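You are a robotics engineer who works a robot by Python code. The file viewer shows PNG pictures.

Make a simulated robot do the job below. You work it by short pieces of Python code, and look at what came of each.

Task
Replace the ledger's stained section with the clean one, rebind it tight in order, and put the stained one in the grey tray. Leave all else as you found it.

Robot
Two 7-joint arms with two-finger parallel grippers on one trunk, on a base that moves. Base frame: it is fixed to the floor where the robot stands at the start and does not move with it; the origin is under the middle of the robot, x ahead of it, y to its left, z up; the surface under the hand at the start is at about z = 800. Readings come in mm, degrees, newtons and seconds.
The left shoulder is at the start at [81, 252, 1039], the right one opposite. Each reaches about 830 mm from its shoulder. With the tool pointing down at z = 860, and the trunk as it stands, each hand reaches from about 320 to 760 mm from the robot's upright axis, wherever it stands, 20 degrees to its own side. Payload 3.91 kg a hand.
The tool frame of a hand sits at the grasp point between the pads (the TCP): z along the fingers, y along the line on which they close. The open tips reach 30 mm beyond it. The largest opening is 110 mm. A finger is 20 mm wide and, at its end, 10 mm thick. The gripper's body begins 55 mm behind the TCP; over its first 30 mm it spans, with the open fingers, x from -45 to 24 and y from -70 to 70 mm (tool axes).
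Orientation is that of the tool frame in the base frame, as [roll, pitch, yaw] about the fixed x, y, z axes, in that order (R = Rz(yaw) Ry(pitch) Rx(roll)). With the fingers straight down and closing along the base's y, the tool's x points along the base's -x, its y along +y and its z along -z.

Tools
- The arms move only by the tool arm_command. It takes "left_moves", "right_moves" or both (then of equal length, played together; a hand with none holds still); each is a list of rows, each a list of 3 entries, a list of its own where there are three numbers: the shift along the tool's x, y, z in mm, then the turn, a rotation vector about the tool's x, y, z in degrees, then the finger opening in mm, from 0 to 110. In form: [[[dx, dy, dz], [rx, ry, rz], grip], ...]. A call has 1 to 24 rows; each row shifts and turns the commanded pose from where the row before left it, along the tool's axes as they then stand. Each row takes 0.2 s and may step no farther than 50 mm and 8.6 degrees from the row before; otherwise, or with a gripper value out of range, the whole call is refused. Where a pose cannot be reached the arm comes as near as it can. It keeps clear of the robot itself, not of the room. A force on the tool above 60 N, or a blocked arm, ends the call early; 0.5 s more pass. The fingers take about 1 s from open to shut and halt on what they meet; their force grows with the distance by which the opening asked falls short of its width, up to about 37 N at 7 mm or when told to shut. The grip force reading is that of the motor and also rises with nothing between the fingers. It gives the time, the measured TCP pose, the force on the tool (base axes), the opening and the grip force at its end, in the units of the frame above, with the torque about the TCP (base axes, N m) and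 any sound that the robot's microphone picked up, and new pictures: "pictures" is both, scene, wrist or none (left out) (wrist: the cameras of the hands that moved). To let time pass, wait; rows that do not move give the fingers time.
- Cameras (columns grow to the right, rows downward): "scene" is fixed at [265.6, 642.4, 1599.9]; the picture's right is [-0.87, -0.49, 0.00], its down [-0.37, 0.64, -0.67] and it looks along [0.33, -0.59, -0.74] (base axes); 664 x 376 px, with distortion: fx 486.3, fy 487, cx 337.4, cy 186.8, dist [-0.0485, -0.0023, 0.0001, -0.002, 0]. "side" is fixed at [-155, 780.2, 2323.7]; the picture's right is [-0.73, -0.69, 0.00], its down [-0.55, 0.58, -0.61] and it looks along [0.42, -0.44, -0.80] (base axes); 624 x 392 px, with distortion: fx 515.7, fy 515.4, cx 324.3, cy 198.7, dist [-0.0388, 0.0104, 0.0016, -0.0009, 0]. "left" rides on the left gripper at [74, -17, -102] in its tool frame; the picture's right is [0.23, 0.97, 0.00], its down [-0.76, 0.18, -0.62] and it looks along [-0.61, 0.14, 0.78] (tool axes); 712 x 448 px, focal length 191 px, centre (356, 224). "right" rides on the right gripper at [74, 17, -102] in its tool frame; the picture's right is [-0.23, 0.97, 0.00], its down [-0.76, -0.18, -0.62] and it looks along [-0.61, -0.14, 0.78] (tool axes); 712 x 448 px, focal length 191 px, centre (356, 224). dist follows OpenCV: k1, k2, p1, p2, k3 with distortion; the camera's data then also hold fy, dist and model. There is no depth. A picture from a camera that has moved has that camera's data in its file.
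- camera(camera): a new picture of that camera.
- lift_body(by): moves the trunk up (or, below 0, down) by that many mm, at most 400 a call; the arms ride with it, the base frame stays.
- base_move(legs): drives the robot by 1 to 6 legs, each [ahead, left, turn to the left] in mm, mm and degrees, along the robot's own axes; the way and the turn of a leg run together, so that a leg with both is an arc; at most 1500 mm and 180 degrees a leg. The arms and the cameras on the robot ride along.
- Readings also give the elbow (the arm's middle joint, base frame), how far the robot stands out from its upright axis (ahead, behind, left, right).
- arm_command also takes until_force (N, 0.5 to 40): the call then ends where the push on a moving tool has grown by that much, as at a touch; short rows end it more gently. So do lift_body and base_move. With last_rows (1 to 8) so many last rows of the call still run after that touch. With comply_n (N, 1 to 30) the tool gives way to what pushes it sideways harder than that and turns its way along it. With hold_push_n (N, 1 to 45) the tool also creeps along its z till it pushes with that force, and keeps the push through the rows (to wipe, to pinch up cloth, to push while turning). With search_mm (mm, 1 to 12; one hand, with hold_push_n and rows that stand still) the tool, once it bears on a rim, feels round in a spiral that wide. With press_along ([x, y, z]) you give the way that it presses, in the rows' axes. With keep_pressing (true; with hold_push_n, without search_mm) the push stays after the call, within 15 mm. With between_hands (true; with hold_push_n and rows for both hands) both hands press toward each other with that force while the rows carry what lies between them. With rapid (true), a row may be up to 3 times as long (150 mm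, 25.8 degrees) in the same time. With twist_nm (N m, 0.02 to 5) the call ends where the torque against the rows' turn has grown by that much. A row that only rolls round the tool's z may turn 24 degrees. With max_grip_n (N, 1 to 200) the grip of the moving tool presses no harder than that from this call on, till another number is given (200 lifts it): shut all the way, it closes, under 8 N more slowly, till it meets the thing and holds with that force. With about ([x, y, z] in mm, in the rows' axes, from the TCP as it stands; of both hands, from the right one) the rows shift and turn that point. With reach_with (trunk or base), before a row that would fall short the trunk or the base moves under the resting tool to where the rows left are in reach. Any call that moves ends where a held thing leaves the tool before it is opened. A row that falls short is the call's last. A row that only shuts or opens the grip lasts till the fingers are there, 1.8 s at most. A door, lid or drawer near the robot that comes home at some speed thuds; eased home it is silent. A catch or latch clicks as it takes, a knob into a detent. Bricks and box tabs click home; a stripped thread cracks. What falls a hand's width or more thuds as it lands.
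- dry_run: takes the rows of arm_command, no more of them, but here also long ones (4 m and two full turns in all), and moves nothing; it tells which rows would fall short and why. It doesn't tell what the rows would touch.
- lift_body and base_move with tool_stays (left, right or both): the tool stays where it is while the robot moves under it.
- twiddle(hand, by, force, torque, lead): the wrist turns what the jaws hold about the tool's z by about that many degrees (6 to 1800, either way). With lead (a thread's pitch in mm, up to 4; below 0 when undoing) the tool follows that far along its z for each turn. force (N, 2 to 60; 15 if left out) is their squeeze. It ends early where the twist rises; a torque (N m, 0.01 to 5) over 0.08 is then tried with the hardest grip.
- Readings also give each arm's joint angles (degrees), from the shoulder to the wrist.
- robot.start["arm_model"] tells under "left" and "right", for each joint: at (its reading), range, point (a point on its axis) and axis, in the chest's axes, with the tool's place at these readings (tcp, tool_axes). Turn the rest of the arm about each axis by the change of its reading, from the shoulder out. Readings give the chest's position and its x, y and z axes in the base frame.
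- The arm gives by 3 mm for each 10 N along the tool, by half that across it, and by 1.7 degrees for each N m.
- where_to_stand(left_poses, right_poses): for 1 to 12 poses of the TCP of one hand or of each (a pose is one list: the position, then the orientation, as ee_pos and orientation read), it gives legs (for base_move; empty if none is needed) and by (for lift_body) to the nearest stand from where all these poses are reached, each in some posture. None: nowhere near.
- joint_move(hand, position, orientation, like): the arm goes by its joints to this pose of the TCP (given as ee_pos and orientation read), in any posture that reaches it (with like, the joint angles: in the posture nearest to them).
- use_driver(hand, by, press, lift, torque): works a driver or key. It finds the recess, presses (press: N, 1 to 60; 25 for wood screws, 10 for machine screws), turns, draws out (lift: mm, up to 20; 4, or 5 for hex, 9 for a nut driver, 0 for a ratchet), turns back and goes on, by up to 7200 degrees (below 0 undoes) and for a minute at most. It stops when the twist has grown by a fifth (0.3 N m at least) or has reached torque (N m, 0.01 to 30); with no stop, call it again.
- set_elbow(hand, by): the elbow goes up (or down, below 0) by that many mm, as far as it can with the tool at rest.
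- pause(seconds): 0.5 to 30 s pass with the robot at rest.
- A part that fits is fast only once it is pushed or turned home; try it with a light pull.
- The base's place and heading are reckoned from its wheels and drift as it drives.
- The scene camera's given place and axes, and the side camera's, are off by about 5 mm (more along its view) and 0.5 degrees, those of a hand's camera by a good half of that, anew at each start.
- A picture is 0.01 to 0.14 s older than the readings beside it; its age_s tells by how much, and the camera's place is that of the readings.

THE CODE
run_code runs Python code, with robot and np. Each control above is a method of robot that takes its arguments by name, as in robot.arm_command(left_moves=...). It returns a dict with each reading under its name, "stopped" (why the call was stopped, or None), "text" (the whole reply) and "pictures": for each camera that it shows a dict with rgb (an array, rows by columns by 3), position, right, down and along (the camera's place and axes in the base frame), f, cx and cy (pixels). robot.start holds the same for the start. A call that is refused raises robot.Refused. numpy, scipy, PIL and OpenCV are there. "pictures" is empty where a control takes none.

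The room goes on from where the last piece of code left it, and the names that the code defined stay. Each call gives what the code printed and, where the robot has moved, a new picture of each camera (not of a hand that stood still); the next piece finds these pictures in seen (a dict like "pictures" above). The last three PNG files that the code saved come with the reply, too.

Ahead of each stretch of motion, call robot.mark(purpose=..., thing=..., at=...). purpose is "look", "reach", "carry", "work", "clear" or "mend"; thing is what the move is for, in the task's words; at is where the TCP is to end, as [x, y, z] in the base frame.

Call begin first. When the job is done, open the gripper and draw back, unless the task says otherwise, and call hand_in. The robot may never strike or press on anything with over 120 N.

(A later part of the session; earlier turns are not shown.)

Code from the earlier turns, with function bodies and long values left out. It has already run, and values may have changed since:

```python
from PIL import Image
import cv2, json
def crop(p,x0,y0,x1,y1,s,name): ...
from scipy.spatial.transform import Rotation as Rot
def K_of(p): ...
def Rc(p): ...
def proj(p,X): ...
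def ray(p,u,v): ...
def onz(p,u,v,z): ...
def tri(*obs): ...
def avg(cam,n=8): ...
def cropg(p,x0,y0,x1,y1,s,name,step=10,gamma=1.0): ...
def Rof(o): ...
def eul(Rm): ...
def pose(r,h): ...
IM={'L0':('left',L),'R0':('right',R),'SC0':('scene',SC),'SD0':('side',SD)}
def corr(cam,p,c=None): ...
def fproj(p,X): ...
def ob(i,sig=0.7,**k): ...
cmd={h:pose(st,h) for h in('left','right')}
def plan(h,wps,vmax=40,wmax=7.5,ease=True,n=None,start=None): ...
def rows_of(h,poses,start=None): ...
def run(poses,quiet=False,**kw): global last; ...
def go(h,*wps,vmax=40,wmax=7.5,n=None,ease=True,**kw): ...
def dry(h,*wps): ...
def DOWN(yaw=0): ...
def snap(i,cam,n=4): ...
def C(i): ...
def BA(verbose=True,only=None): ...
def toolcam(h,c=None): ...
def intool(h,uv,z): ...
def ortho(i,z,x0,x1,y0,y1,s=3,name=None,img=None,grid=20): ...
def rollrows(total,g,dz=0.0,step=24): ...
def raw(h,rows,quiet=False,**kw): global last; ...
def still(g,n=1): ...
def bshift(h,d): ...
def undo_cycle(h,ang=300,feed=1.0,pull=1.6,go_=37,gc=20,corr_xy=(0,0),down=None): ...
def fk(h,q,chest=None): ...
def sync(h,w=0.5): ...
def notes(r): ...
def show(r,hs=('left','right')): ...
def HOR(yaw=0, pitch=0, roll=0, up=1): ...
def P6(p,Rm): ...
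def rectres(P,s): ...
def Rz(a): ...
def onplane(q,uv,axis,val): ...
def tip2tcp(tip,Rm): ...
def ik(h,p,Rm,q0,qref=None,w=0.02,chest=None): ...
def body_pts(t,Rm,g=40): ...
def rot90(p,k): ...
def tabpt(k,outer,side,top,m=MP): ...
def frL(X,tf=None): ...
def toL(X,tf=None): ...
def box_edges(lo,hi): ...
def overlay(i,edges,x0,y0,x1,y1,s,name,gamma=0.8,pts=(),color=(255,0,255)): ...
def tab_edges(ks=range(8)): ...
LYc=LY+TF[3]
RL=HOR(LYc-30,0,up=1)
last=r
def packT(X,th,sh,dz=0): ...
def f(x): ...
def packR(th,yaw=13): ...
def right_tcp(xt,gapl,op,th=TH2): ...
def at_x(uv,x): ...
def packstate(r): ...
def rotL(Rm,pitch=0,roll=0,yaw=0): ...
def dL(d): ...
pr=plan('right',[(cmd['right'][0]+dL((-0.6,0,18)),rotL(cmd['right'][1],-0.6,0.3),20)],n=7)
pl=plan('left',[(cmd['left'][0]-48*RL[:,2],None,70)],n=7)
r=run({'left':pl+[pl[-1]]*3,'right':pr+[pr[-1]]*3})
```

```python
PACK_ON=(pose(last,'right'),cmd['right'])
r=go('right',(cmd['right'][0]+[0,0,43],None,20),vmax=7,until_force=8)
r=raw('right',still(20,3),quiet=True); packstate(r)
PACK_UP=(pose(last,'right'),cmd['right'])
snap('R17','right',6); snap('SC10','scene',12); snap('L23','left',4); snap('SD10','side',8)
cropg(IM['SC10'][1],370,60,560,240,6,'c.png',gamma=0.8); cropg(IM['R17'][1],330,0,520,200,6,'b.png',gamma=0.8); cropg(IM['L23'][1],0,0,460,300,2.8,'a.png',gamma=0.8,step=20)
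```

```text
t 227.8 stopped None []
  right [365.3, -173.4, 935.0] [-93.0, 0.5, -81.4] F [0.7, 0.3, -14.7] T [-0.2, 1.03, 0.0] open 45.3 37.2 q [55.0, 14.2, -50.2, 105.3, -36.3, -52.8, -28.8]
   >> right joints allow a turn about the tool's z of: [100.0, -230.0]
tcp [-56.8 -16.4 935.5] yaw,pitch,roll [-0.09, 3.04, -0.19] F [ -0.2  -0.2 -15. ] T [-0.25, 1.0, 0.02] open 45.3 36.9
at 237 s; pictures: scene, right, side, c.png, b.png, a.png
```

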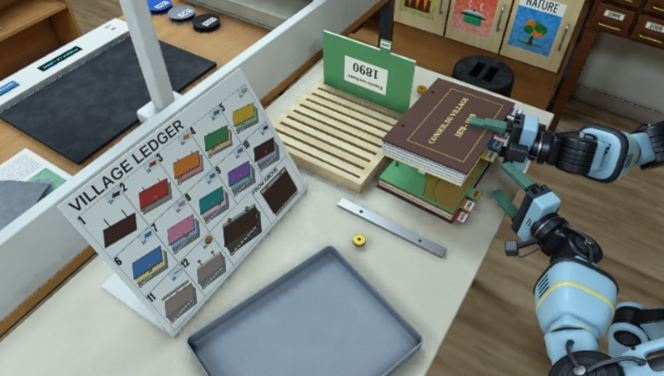

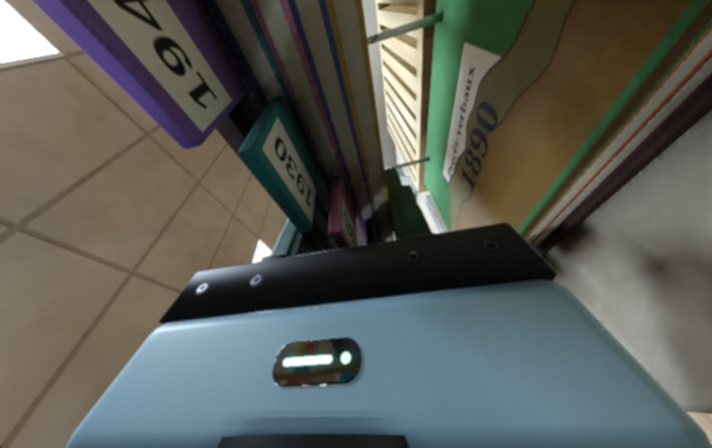

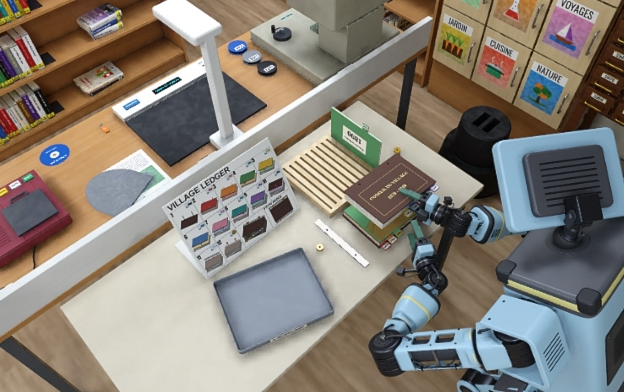

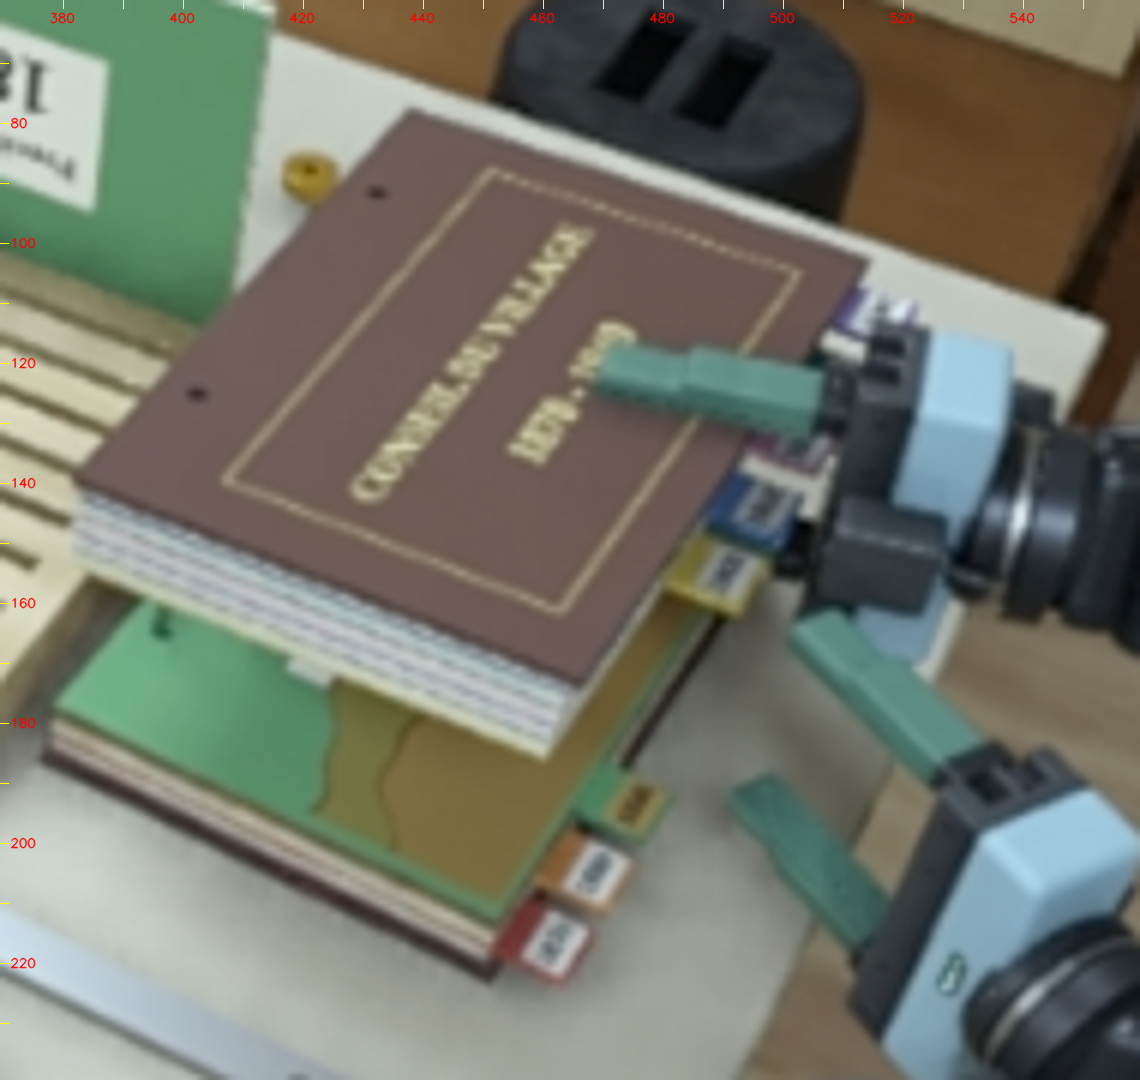

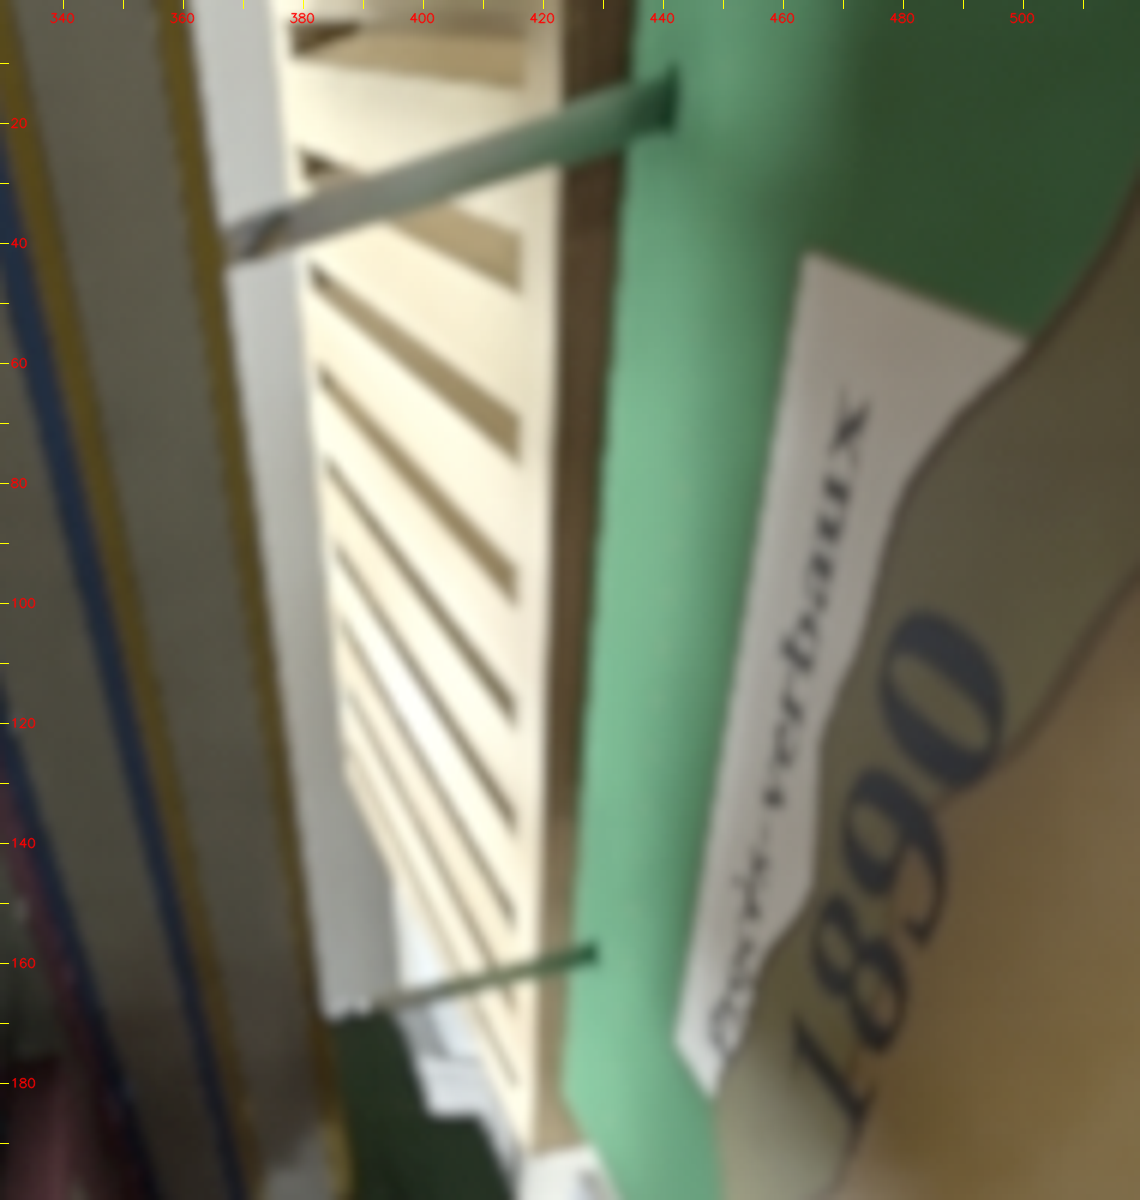

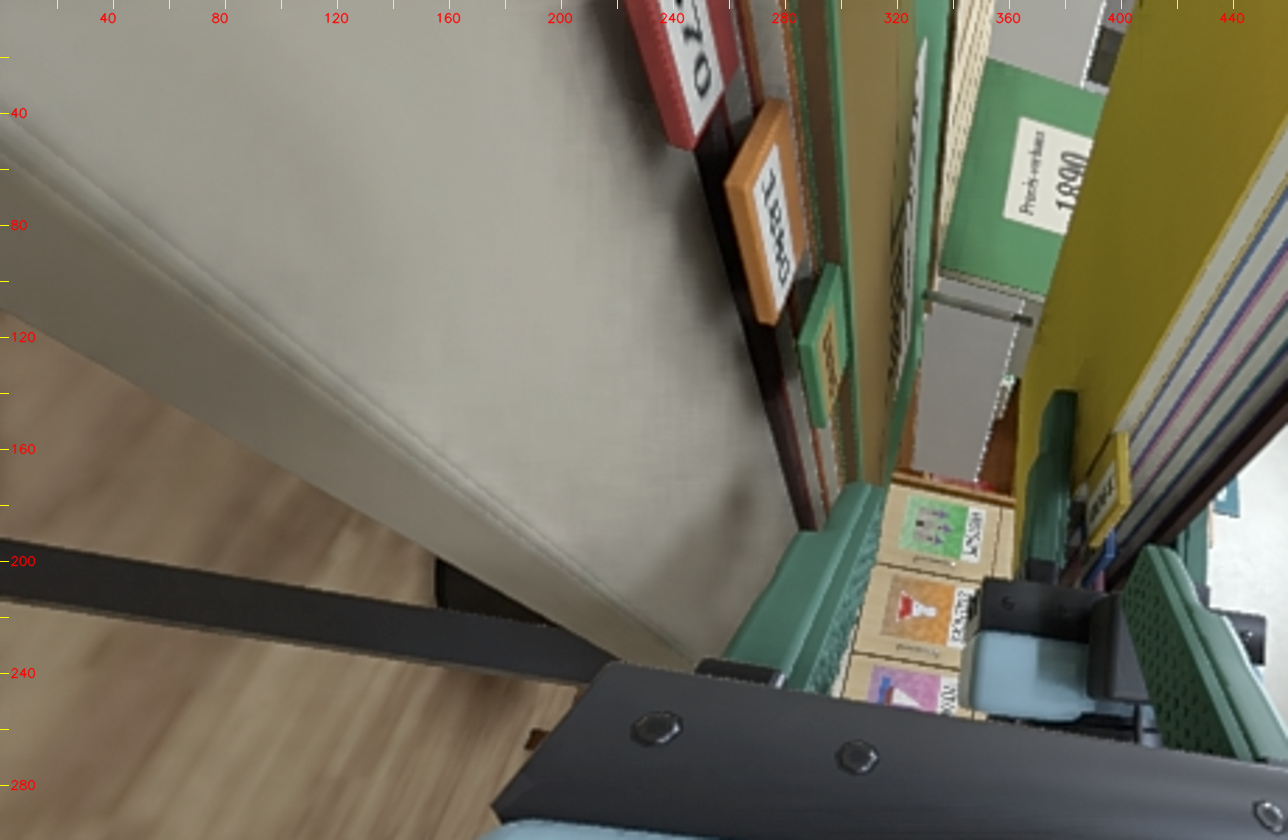

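```python
def shift(a,b,box):
    x0,y0,x1,y1=box; A=cv2.cvtColor(a[y0:y1,x0:x1],cv2.COLOR_RGB2GRAY).astype(np.float32); B=cv2.cvtColor(b[y0:y1,x0:x1],cv2.COLOR_RGB2GRAY).astype(np.float32)
    W=np.eye(2,3,dtype=np.float32)
    cc,W=cv2.findTransformECC(A,B,W,cv2.MOTION_TRANSLATION,(cv2.TERM_CRITERIA_EPS|cv2.TERM_CRITERIA_COUNT,100,1e-5),None,3); return np.round(W[:,2],2).tolist(),round(cc,3)
for i in('R14','R15','R16'): print(i,shift(IM[i][1]['rgb'],IM['R17'][1]['rgb'],(150,30,240,130)),shift(IM[i][1]['rgb'],IM['R17'][1]['rgb'],(260,120,320,210)))
for i,uvs in(('L18',[(0,279),(176,285)]),('L23',[(0,53),(170,180),(245,237)]),('R12',[(712,90),(548,260)])):
    print(i,toL([onz(C(i),*uv,798) for uv in uvs]))
q=C('SD3'); print('stool',onz(q,470,155,0),onz(q,478,122,400),'cabinet',onz(q,545,178,0),onz(q,430,88,0),'leg',onz(q,430,287,0))
RG=HOR(LYc,0,up=1); zt=tabpt(2,1,0,0)[2]
gtab=tip2tcp(frL((-81.5,46.4,zt)),RG); print(gtab,toL(gtab))
hold=np.array([330,-480,945.])
dry('right',(cmd['right'][0]+[-5,-15,10],None),(hold,None))
dry('left',(gtab-45*RG[:,2]+[0,0,15],RG),(gtab,RG),(gtab+[0,0,90],RG),((360,200,920),HOR(-15,5,up=1)),((380,425,870),HOR(-21,11,up=1)),((380,425,845),HOR(-21,11,up=1)))
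```

```text
R14 ([-0.3499999940395355, 0.46000000834465027], 0.99) ([-0.28999999165534973, 0.3700000047683716], 0.966)
R15 ([-0.1599999964237213, 0.12999999523162842], 0.996) ([-0.10999999940395355, 0.17000000178813934], 0.979)
R16 ([-0.09000000357627869, 0.10000000149011612], 0.997) ([-0.12999999523162842, 0.07000000029802322], 0.977)
L18 [[-165.8   77.5  798.9]
 [-164.3   21.5  798.9]]
L23 [[-167.4  123.3  798.9]
 [-165.9   78.4  798.9]
 [-163.7   -9.2  798.9]]
R12 [[-161.3  -91.5  798.9]
 [-165.5  -31.   798.9]]
stool [  640.3 -1336.      0. ] [  604.4 -1198.5   400. ] cabinet [  218.2 -1490.5     0. ] [ 1178.8 -1661.4     0. ] leg [ 286.7 -451.7    0. ]
[ 315.5 -106.7  825.5] [-111.5   46.4  826.5]
every row is in reach
every row is in reach
at 239 s; pictures: scene, side
```

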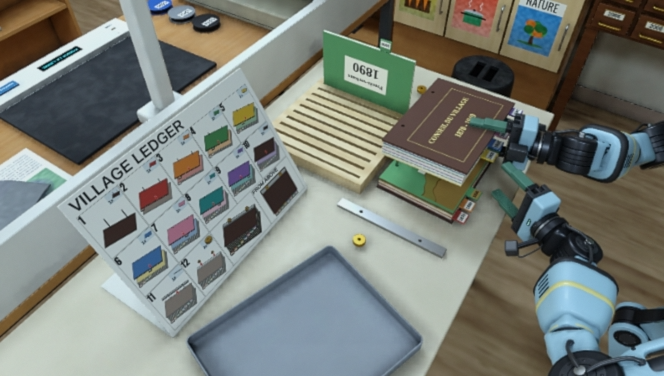

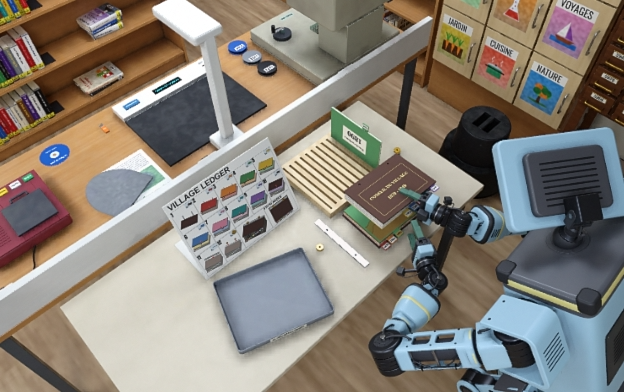

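```python
gtab=tip2tcp(frL((-84,46.4,zt)),RG)
robot.mark(purpose='reach',thing="stained section",at=gtab.round().tolist())
pr=plan('right',[(cmd['right'][0]+[-1,-4,8],None,20),(cmd['right'][0]+[-8,-50,10],None,20),(hold,None,20)],n=16)
pre=gtab-32*RG[:,2]
pl=plan('left',[(pre+[-6,0,22],HOR(LYc-10,0,up=1),30),(pre,RG,14)],n=10)
pl=[(cmd['left'][0],cmd['left'][1],70)]*4+pl
r=run({'left':pl+[pl[-1]]*2,'right':pr})
snap('L24','left',3); overlay('L24',tab_edges([0,1,2]),270,40,440,260,5.5,'a.png')
```

```text
t 243.3 stopped None []
  left [281.3, -103.0, 827.2] [90.2, 0.3, 85.7] F [0.3, 0.4, 0.3] T [0.02, 0.02, 0.01] open 14.1 0.1 q [68.3, 20.1, -92.2, 100.1, -49.9, -81.0, 9.4]
  right [330.4, -481.7, 940.3] [-93.0, 0.6, -81.4] F [0.4, 0.3, -15.8] T [-0.16, 1.07, 0.01] open 45.3 37.0 q [33.1, 60.1, -23.8, 117.0, -26.0, -26.3, -6.4]
   >> left joints allow a turn about the tool's z of: [220.0, -190.0]
   >> right joints allow a turn about the tool's z of: [290.0, -200.0]
at 244 s; pictures: scene, right, left, side, a.png
```

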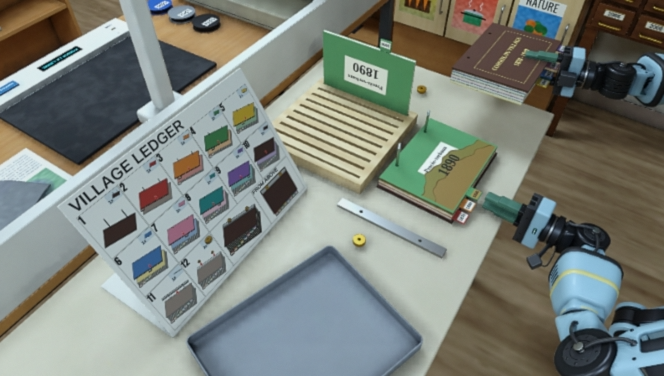

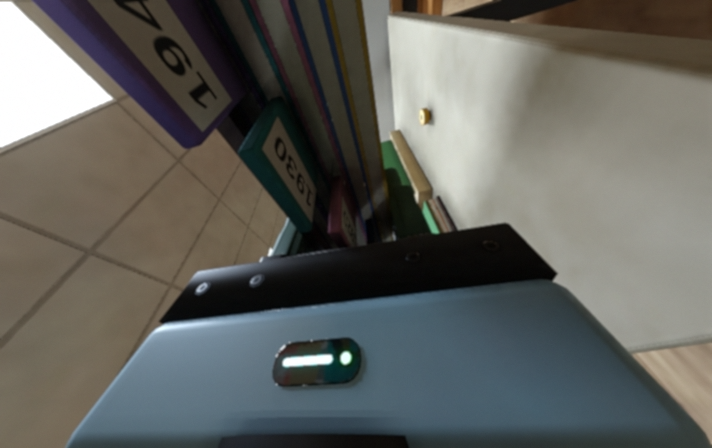

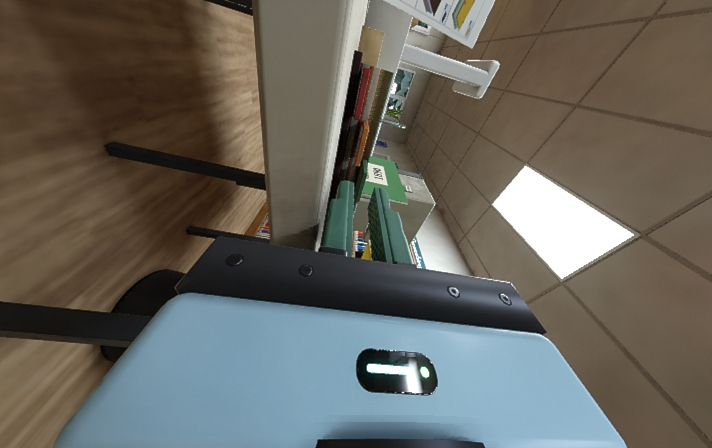

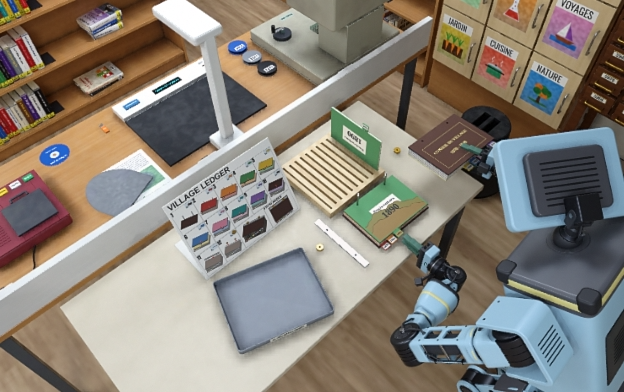

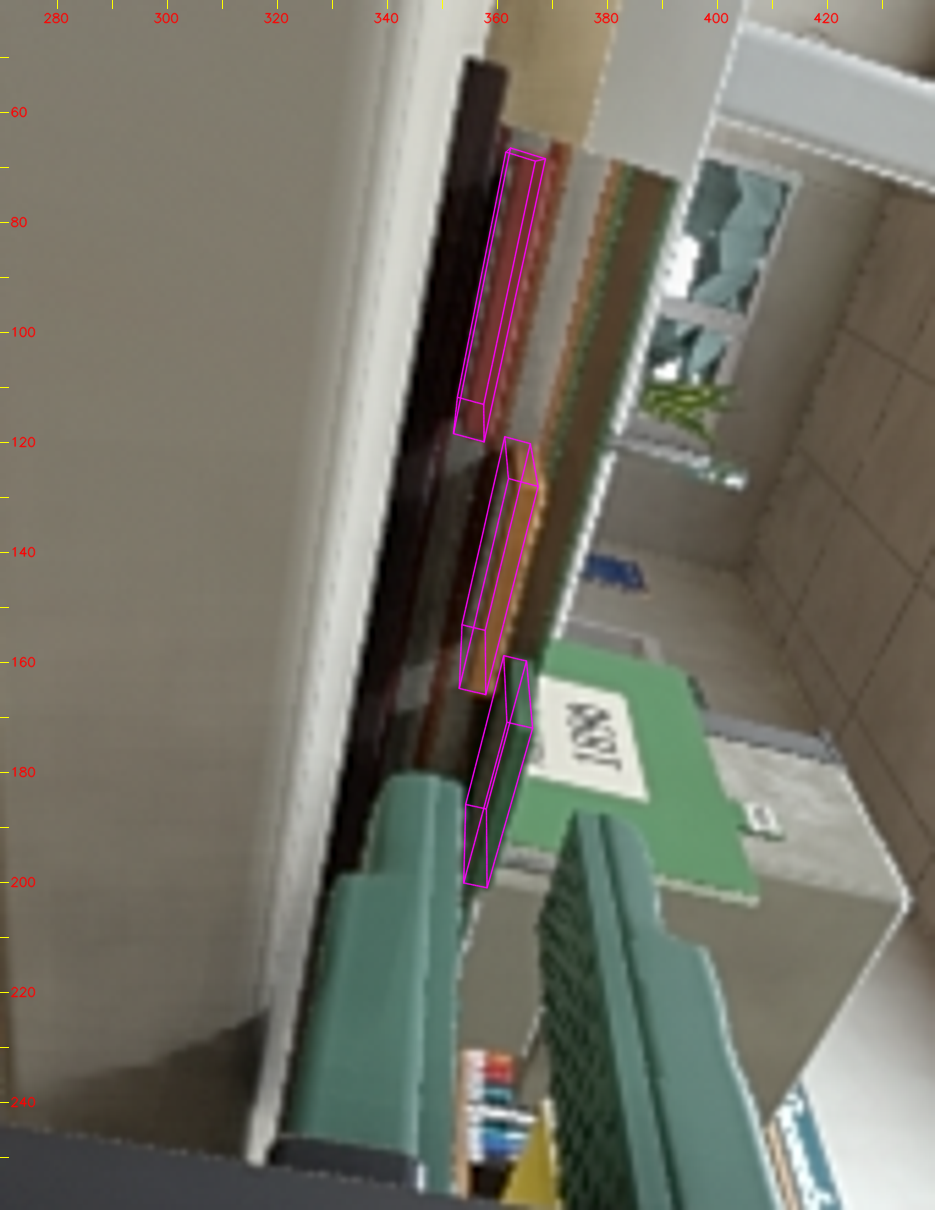

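```python
tv=C('L24')['position']-pose(last,'left')[1]@toolcam('left')['position']; print(tv,cmd['left'][0],pose(last,'left')[0])
cmd['left']=(0.7*tv+0.3*cmd['left'][0],cmd['left'][1]); sync('left',0.0)
r=go('left',(gtab-20*RG[:,2],RG,14),(gtab,RG,14),vmax=7,until_force=3)
r=raw('left',still(0,3))
snap('L25','left',3); snap('SC11','scene',6); overlay('L25',tab_edges([0,1,2]),280,40,450,260,5.5,'a.png')
```

```text
[ 280.9 -104.3  826. ] [ 281.1 -104.1  825.5] [ 281.3 -103.   827.2]
t 248.0 stopped None []
  left [312.3, -107.0, 825.4] [90.2, 0.3, 85.8] F [-0.7, -0.3, -0.7] T [0.01, -0.02, -0.01] open 14.1 0.2 q [70.7, 18.5, -91.4, 94.7, -47.8, -77.5, 11.4]
   >> left joints allow a turn about the tool's z of: [220.0, -190.0]
t 249.2 stopped None []
  left [312.3, -107.2, 825.7] [89.8, 0.1, 85.6] F [-0.5, -0.7, 2.5] T [0.04, -0.04, -0.02] open 3.4 37.0 q [70.7, 18.5, -91.4, 94.6, -48.0, -77.4, 11.3]
   >> left joints allow a turn about the tool's z of: [220.0, -190.0]
   mean [-0.61, -0.26, 1.94] elbow [57.0, 198.7, 905.3]
at 252 s; pictures: scene, left, side, a.png
```

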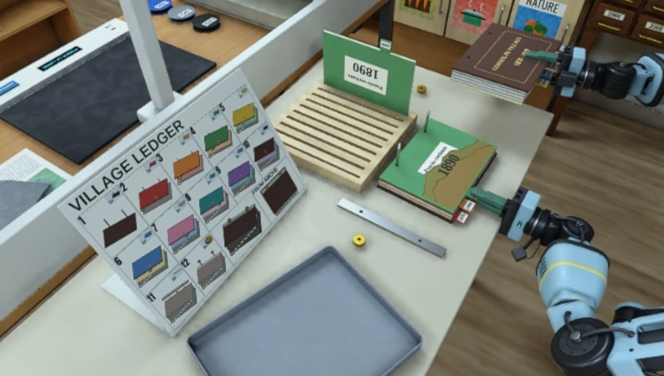

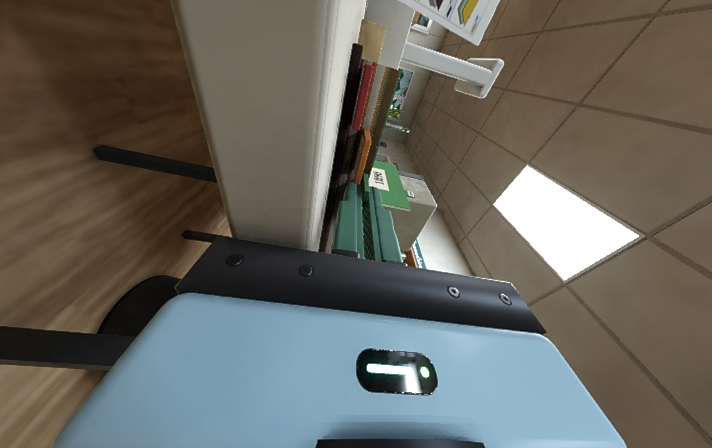

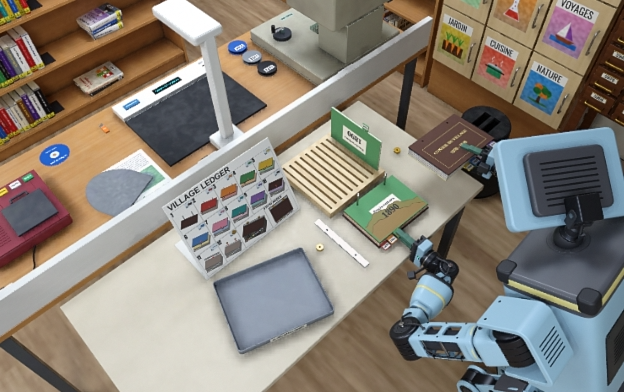

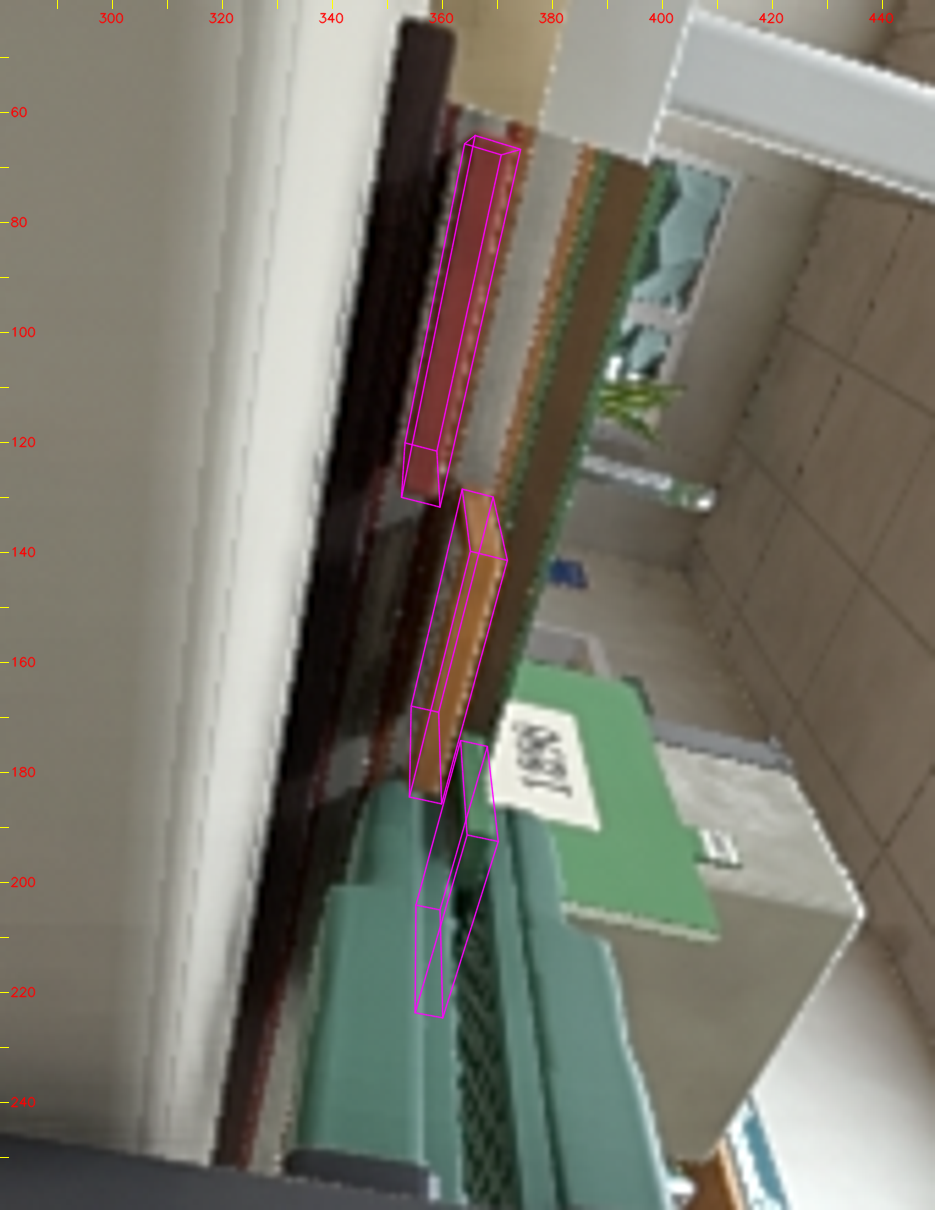

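```python
robot.mark(purpose='carry',thing="stained section",at=[385,430,850])
GRN_DOWN=(pose(last,'left'),cmd['left'])
r=go('left',(cmd['left'][0]+[0,0,48],None,0),vmax=7,until_force=9)
r=raw('left',still(0,3))
GRN_MID=(pose(last,'left'),cmd['left'])
snap('L26','left',4); snap('SC12','scene',8); cropg(IM['L26'][1],220,0,460,260,4.6,'a.png',gamma=0.75); cropg(IM['SC12'][1],370,90,540,240,6.5,'c.png',gamma=0.8)
```

```text
t 254.8 stopped None []
  left [312.4, -107.2, 874.1] [89.9, -0.2, 85.8] F [-0.3, 0.4, -1.5] T [0.13, 0.31, 0.02] open 3.4 37.3 q [73.9, 20.1, -89.3, 102.5, -43.3, -80.0, 4.7]
   >> left joints allow a turn about the tool's z of: [230.0, -200.0]
t 255.6 stopped None []
  left [312.3, -107.4, 873.9] [89.9, -0.2, 85.8] F [-0.4, 0.1, -2.4] T [0.14, 0.29, 0.02] open 3.4 37.2 q [73.8, 20.1, -89.3, 102.5, -43.4, -80.0, 4.7]
   >> left joints allow a turn about the tool's z of: [230.0, -200.0]
   mean [0.26, -0.19, -2.63] elbow [67.4, 207.4, 917.6]
at 259 s; pictures: scene, left, side, a.png, c.png
```

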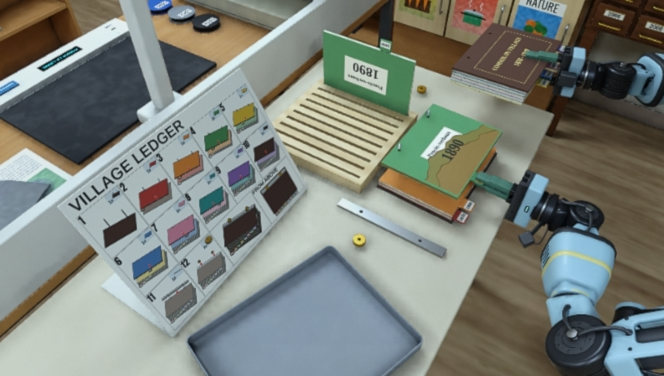

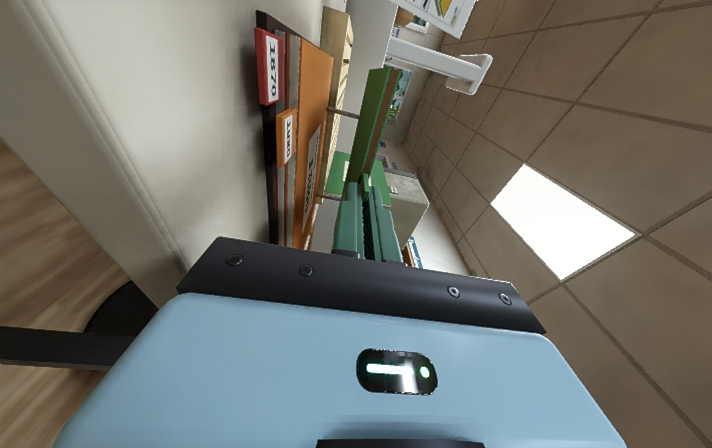

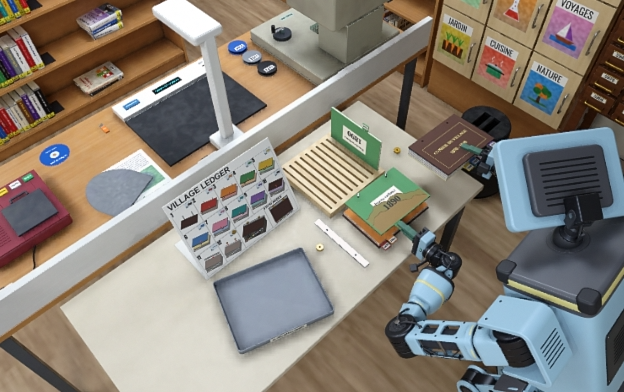

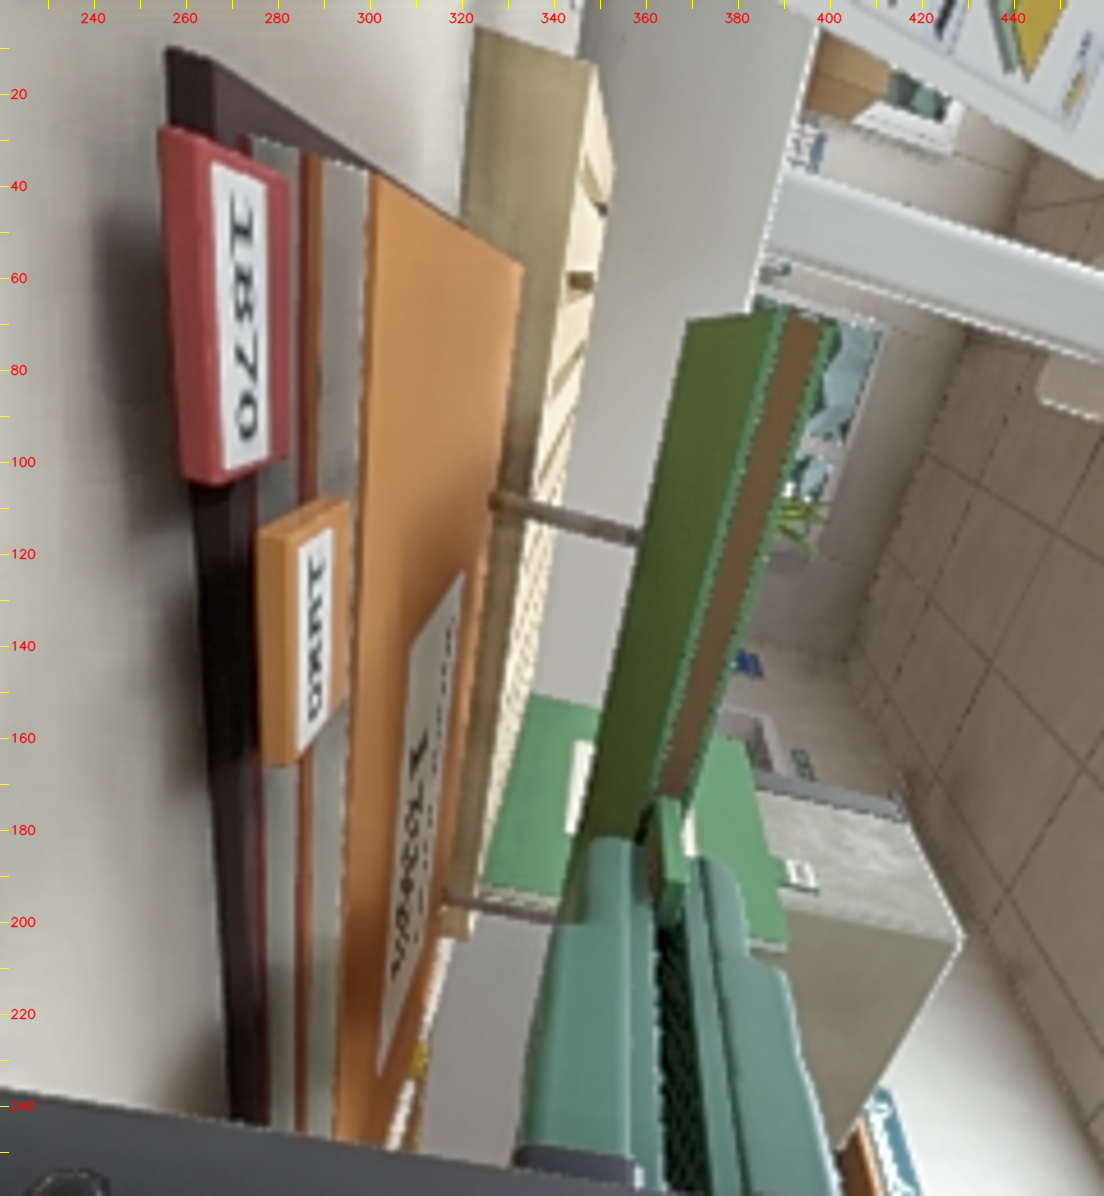

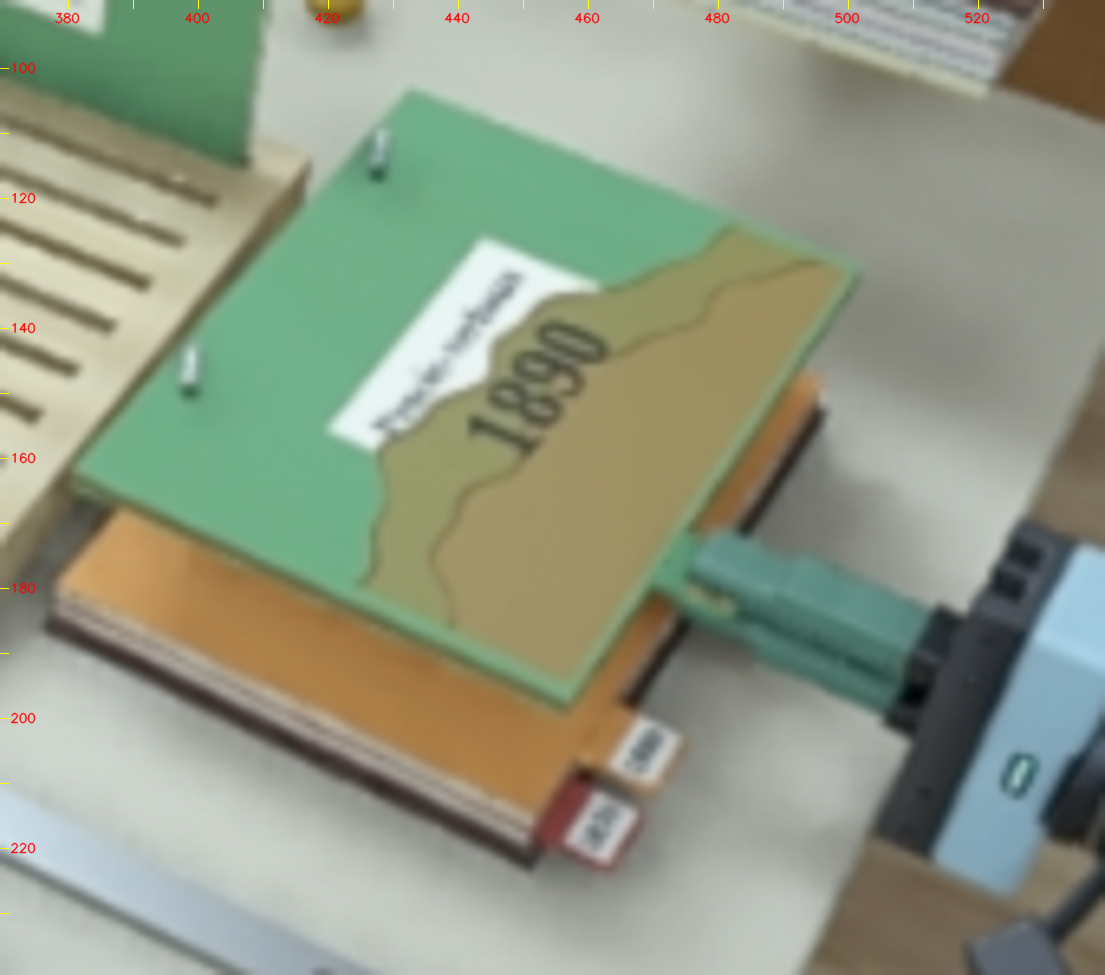

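```python
r=go('left',(cmd['left'][0]+[0,0,36],None,0),vmax=9)
r=raw('left',still(0,2))
GRN_UP=(pose(last,'left'),cmd['left'])
snap('L27','left',4); snap('SC13','scene',8); cropg(IM['L27'][1],200,0,440,260,4.6,'a.png',gamma=0.75)
a=[ortho(i,820,280,680,140,580,1.5,grid=40) for i in('SC4','SD3')]+[ortho(i,820,280,680,140,580,1.5,grid=40) for i in('L0','L7')]
Image.fromarray(np.vstack([np.hstack(a[:2]),np.hstack(a[2:])])).save('b.png')
cropg(IM['L7'][1],400,0,712,200,4,'c.png')
```

```text
t 262.4 stopped None []
  left [311.4, -107.8, 909.7] [89.9, -0.2, 85.8] F [0.6, 0.0, -2.5] T [0.16, 0.31, 0.03] open 3.4 36.8 q [75.5, 20.8, -86.8, 107.4, -40.2, -81.4, -0.2]
   >> left joints allow a turn about the tool's z of: [230.0, -210.0]
t 263.0 stopped None []
  left [311.5, -107.7, 909.3] [89.9, -0.2, 85.8] F [0.2, 0.6, -2.3] T [0.12, 0.32, 0.0] open 3.4 36.7 q [75.5, 20.8, -86.8, 107.4, -40.2, -81.4, -0.1]
   >> left joints allow a turn about the tool's z of: [230.0, -210.0]
   mean [0.14, -0.18, -2.62] elbow [76.4, 210.8, 928.5]
at 266 s; pictures: scene, left, side, a.png, b.png, c.png
```

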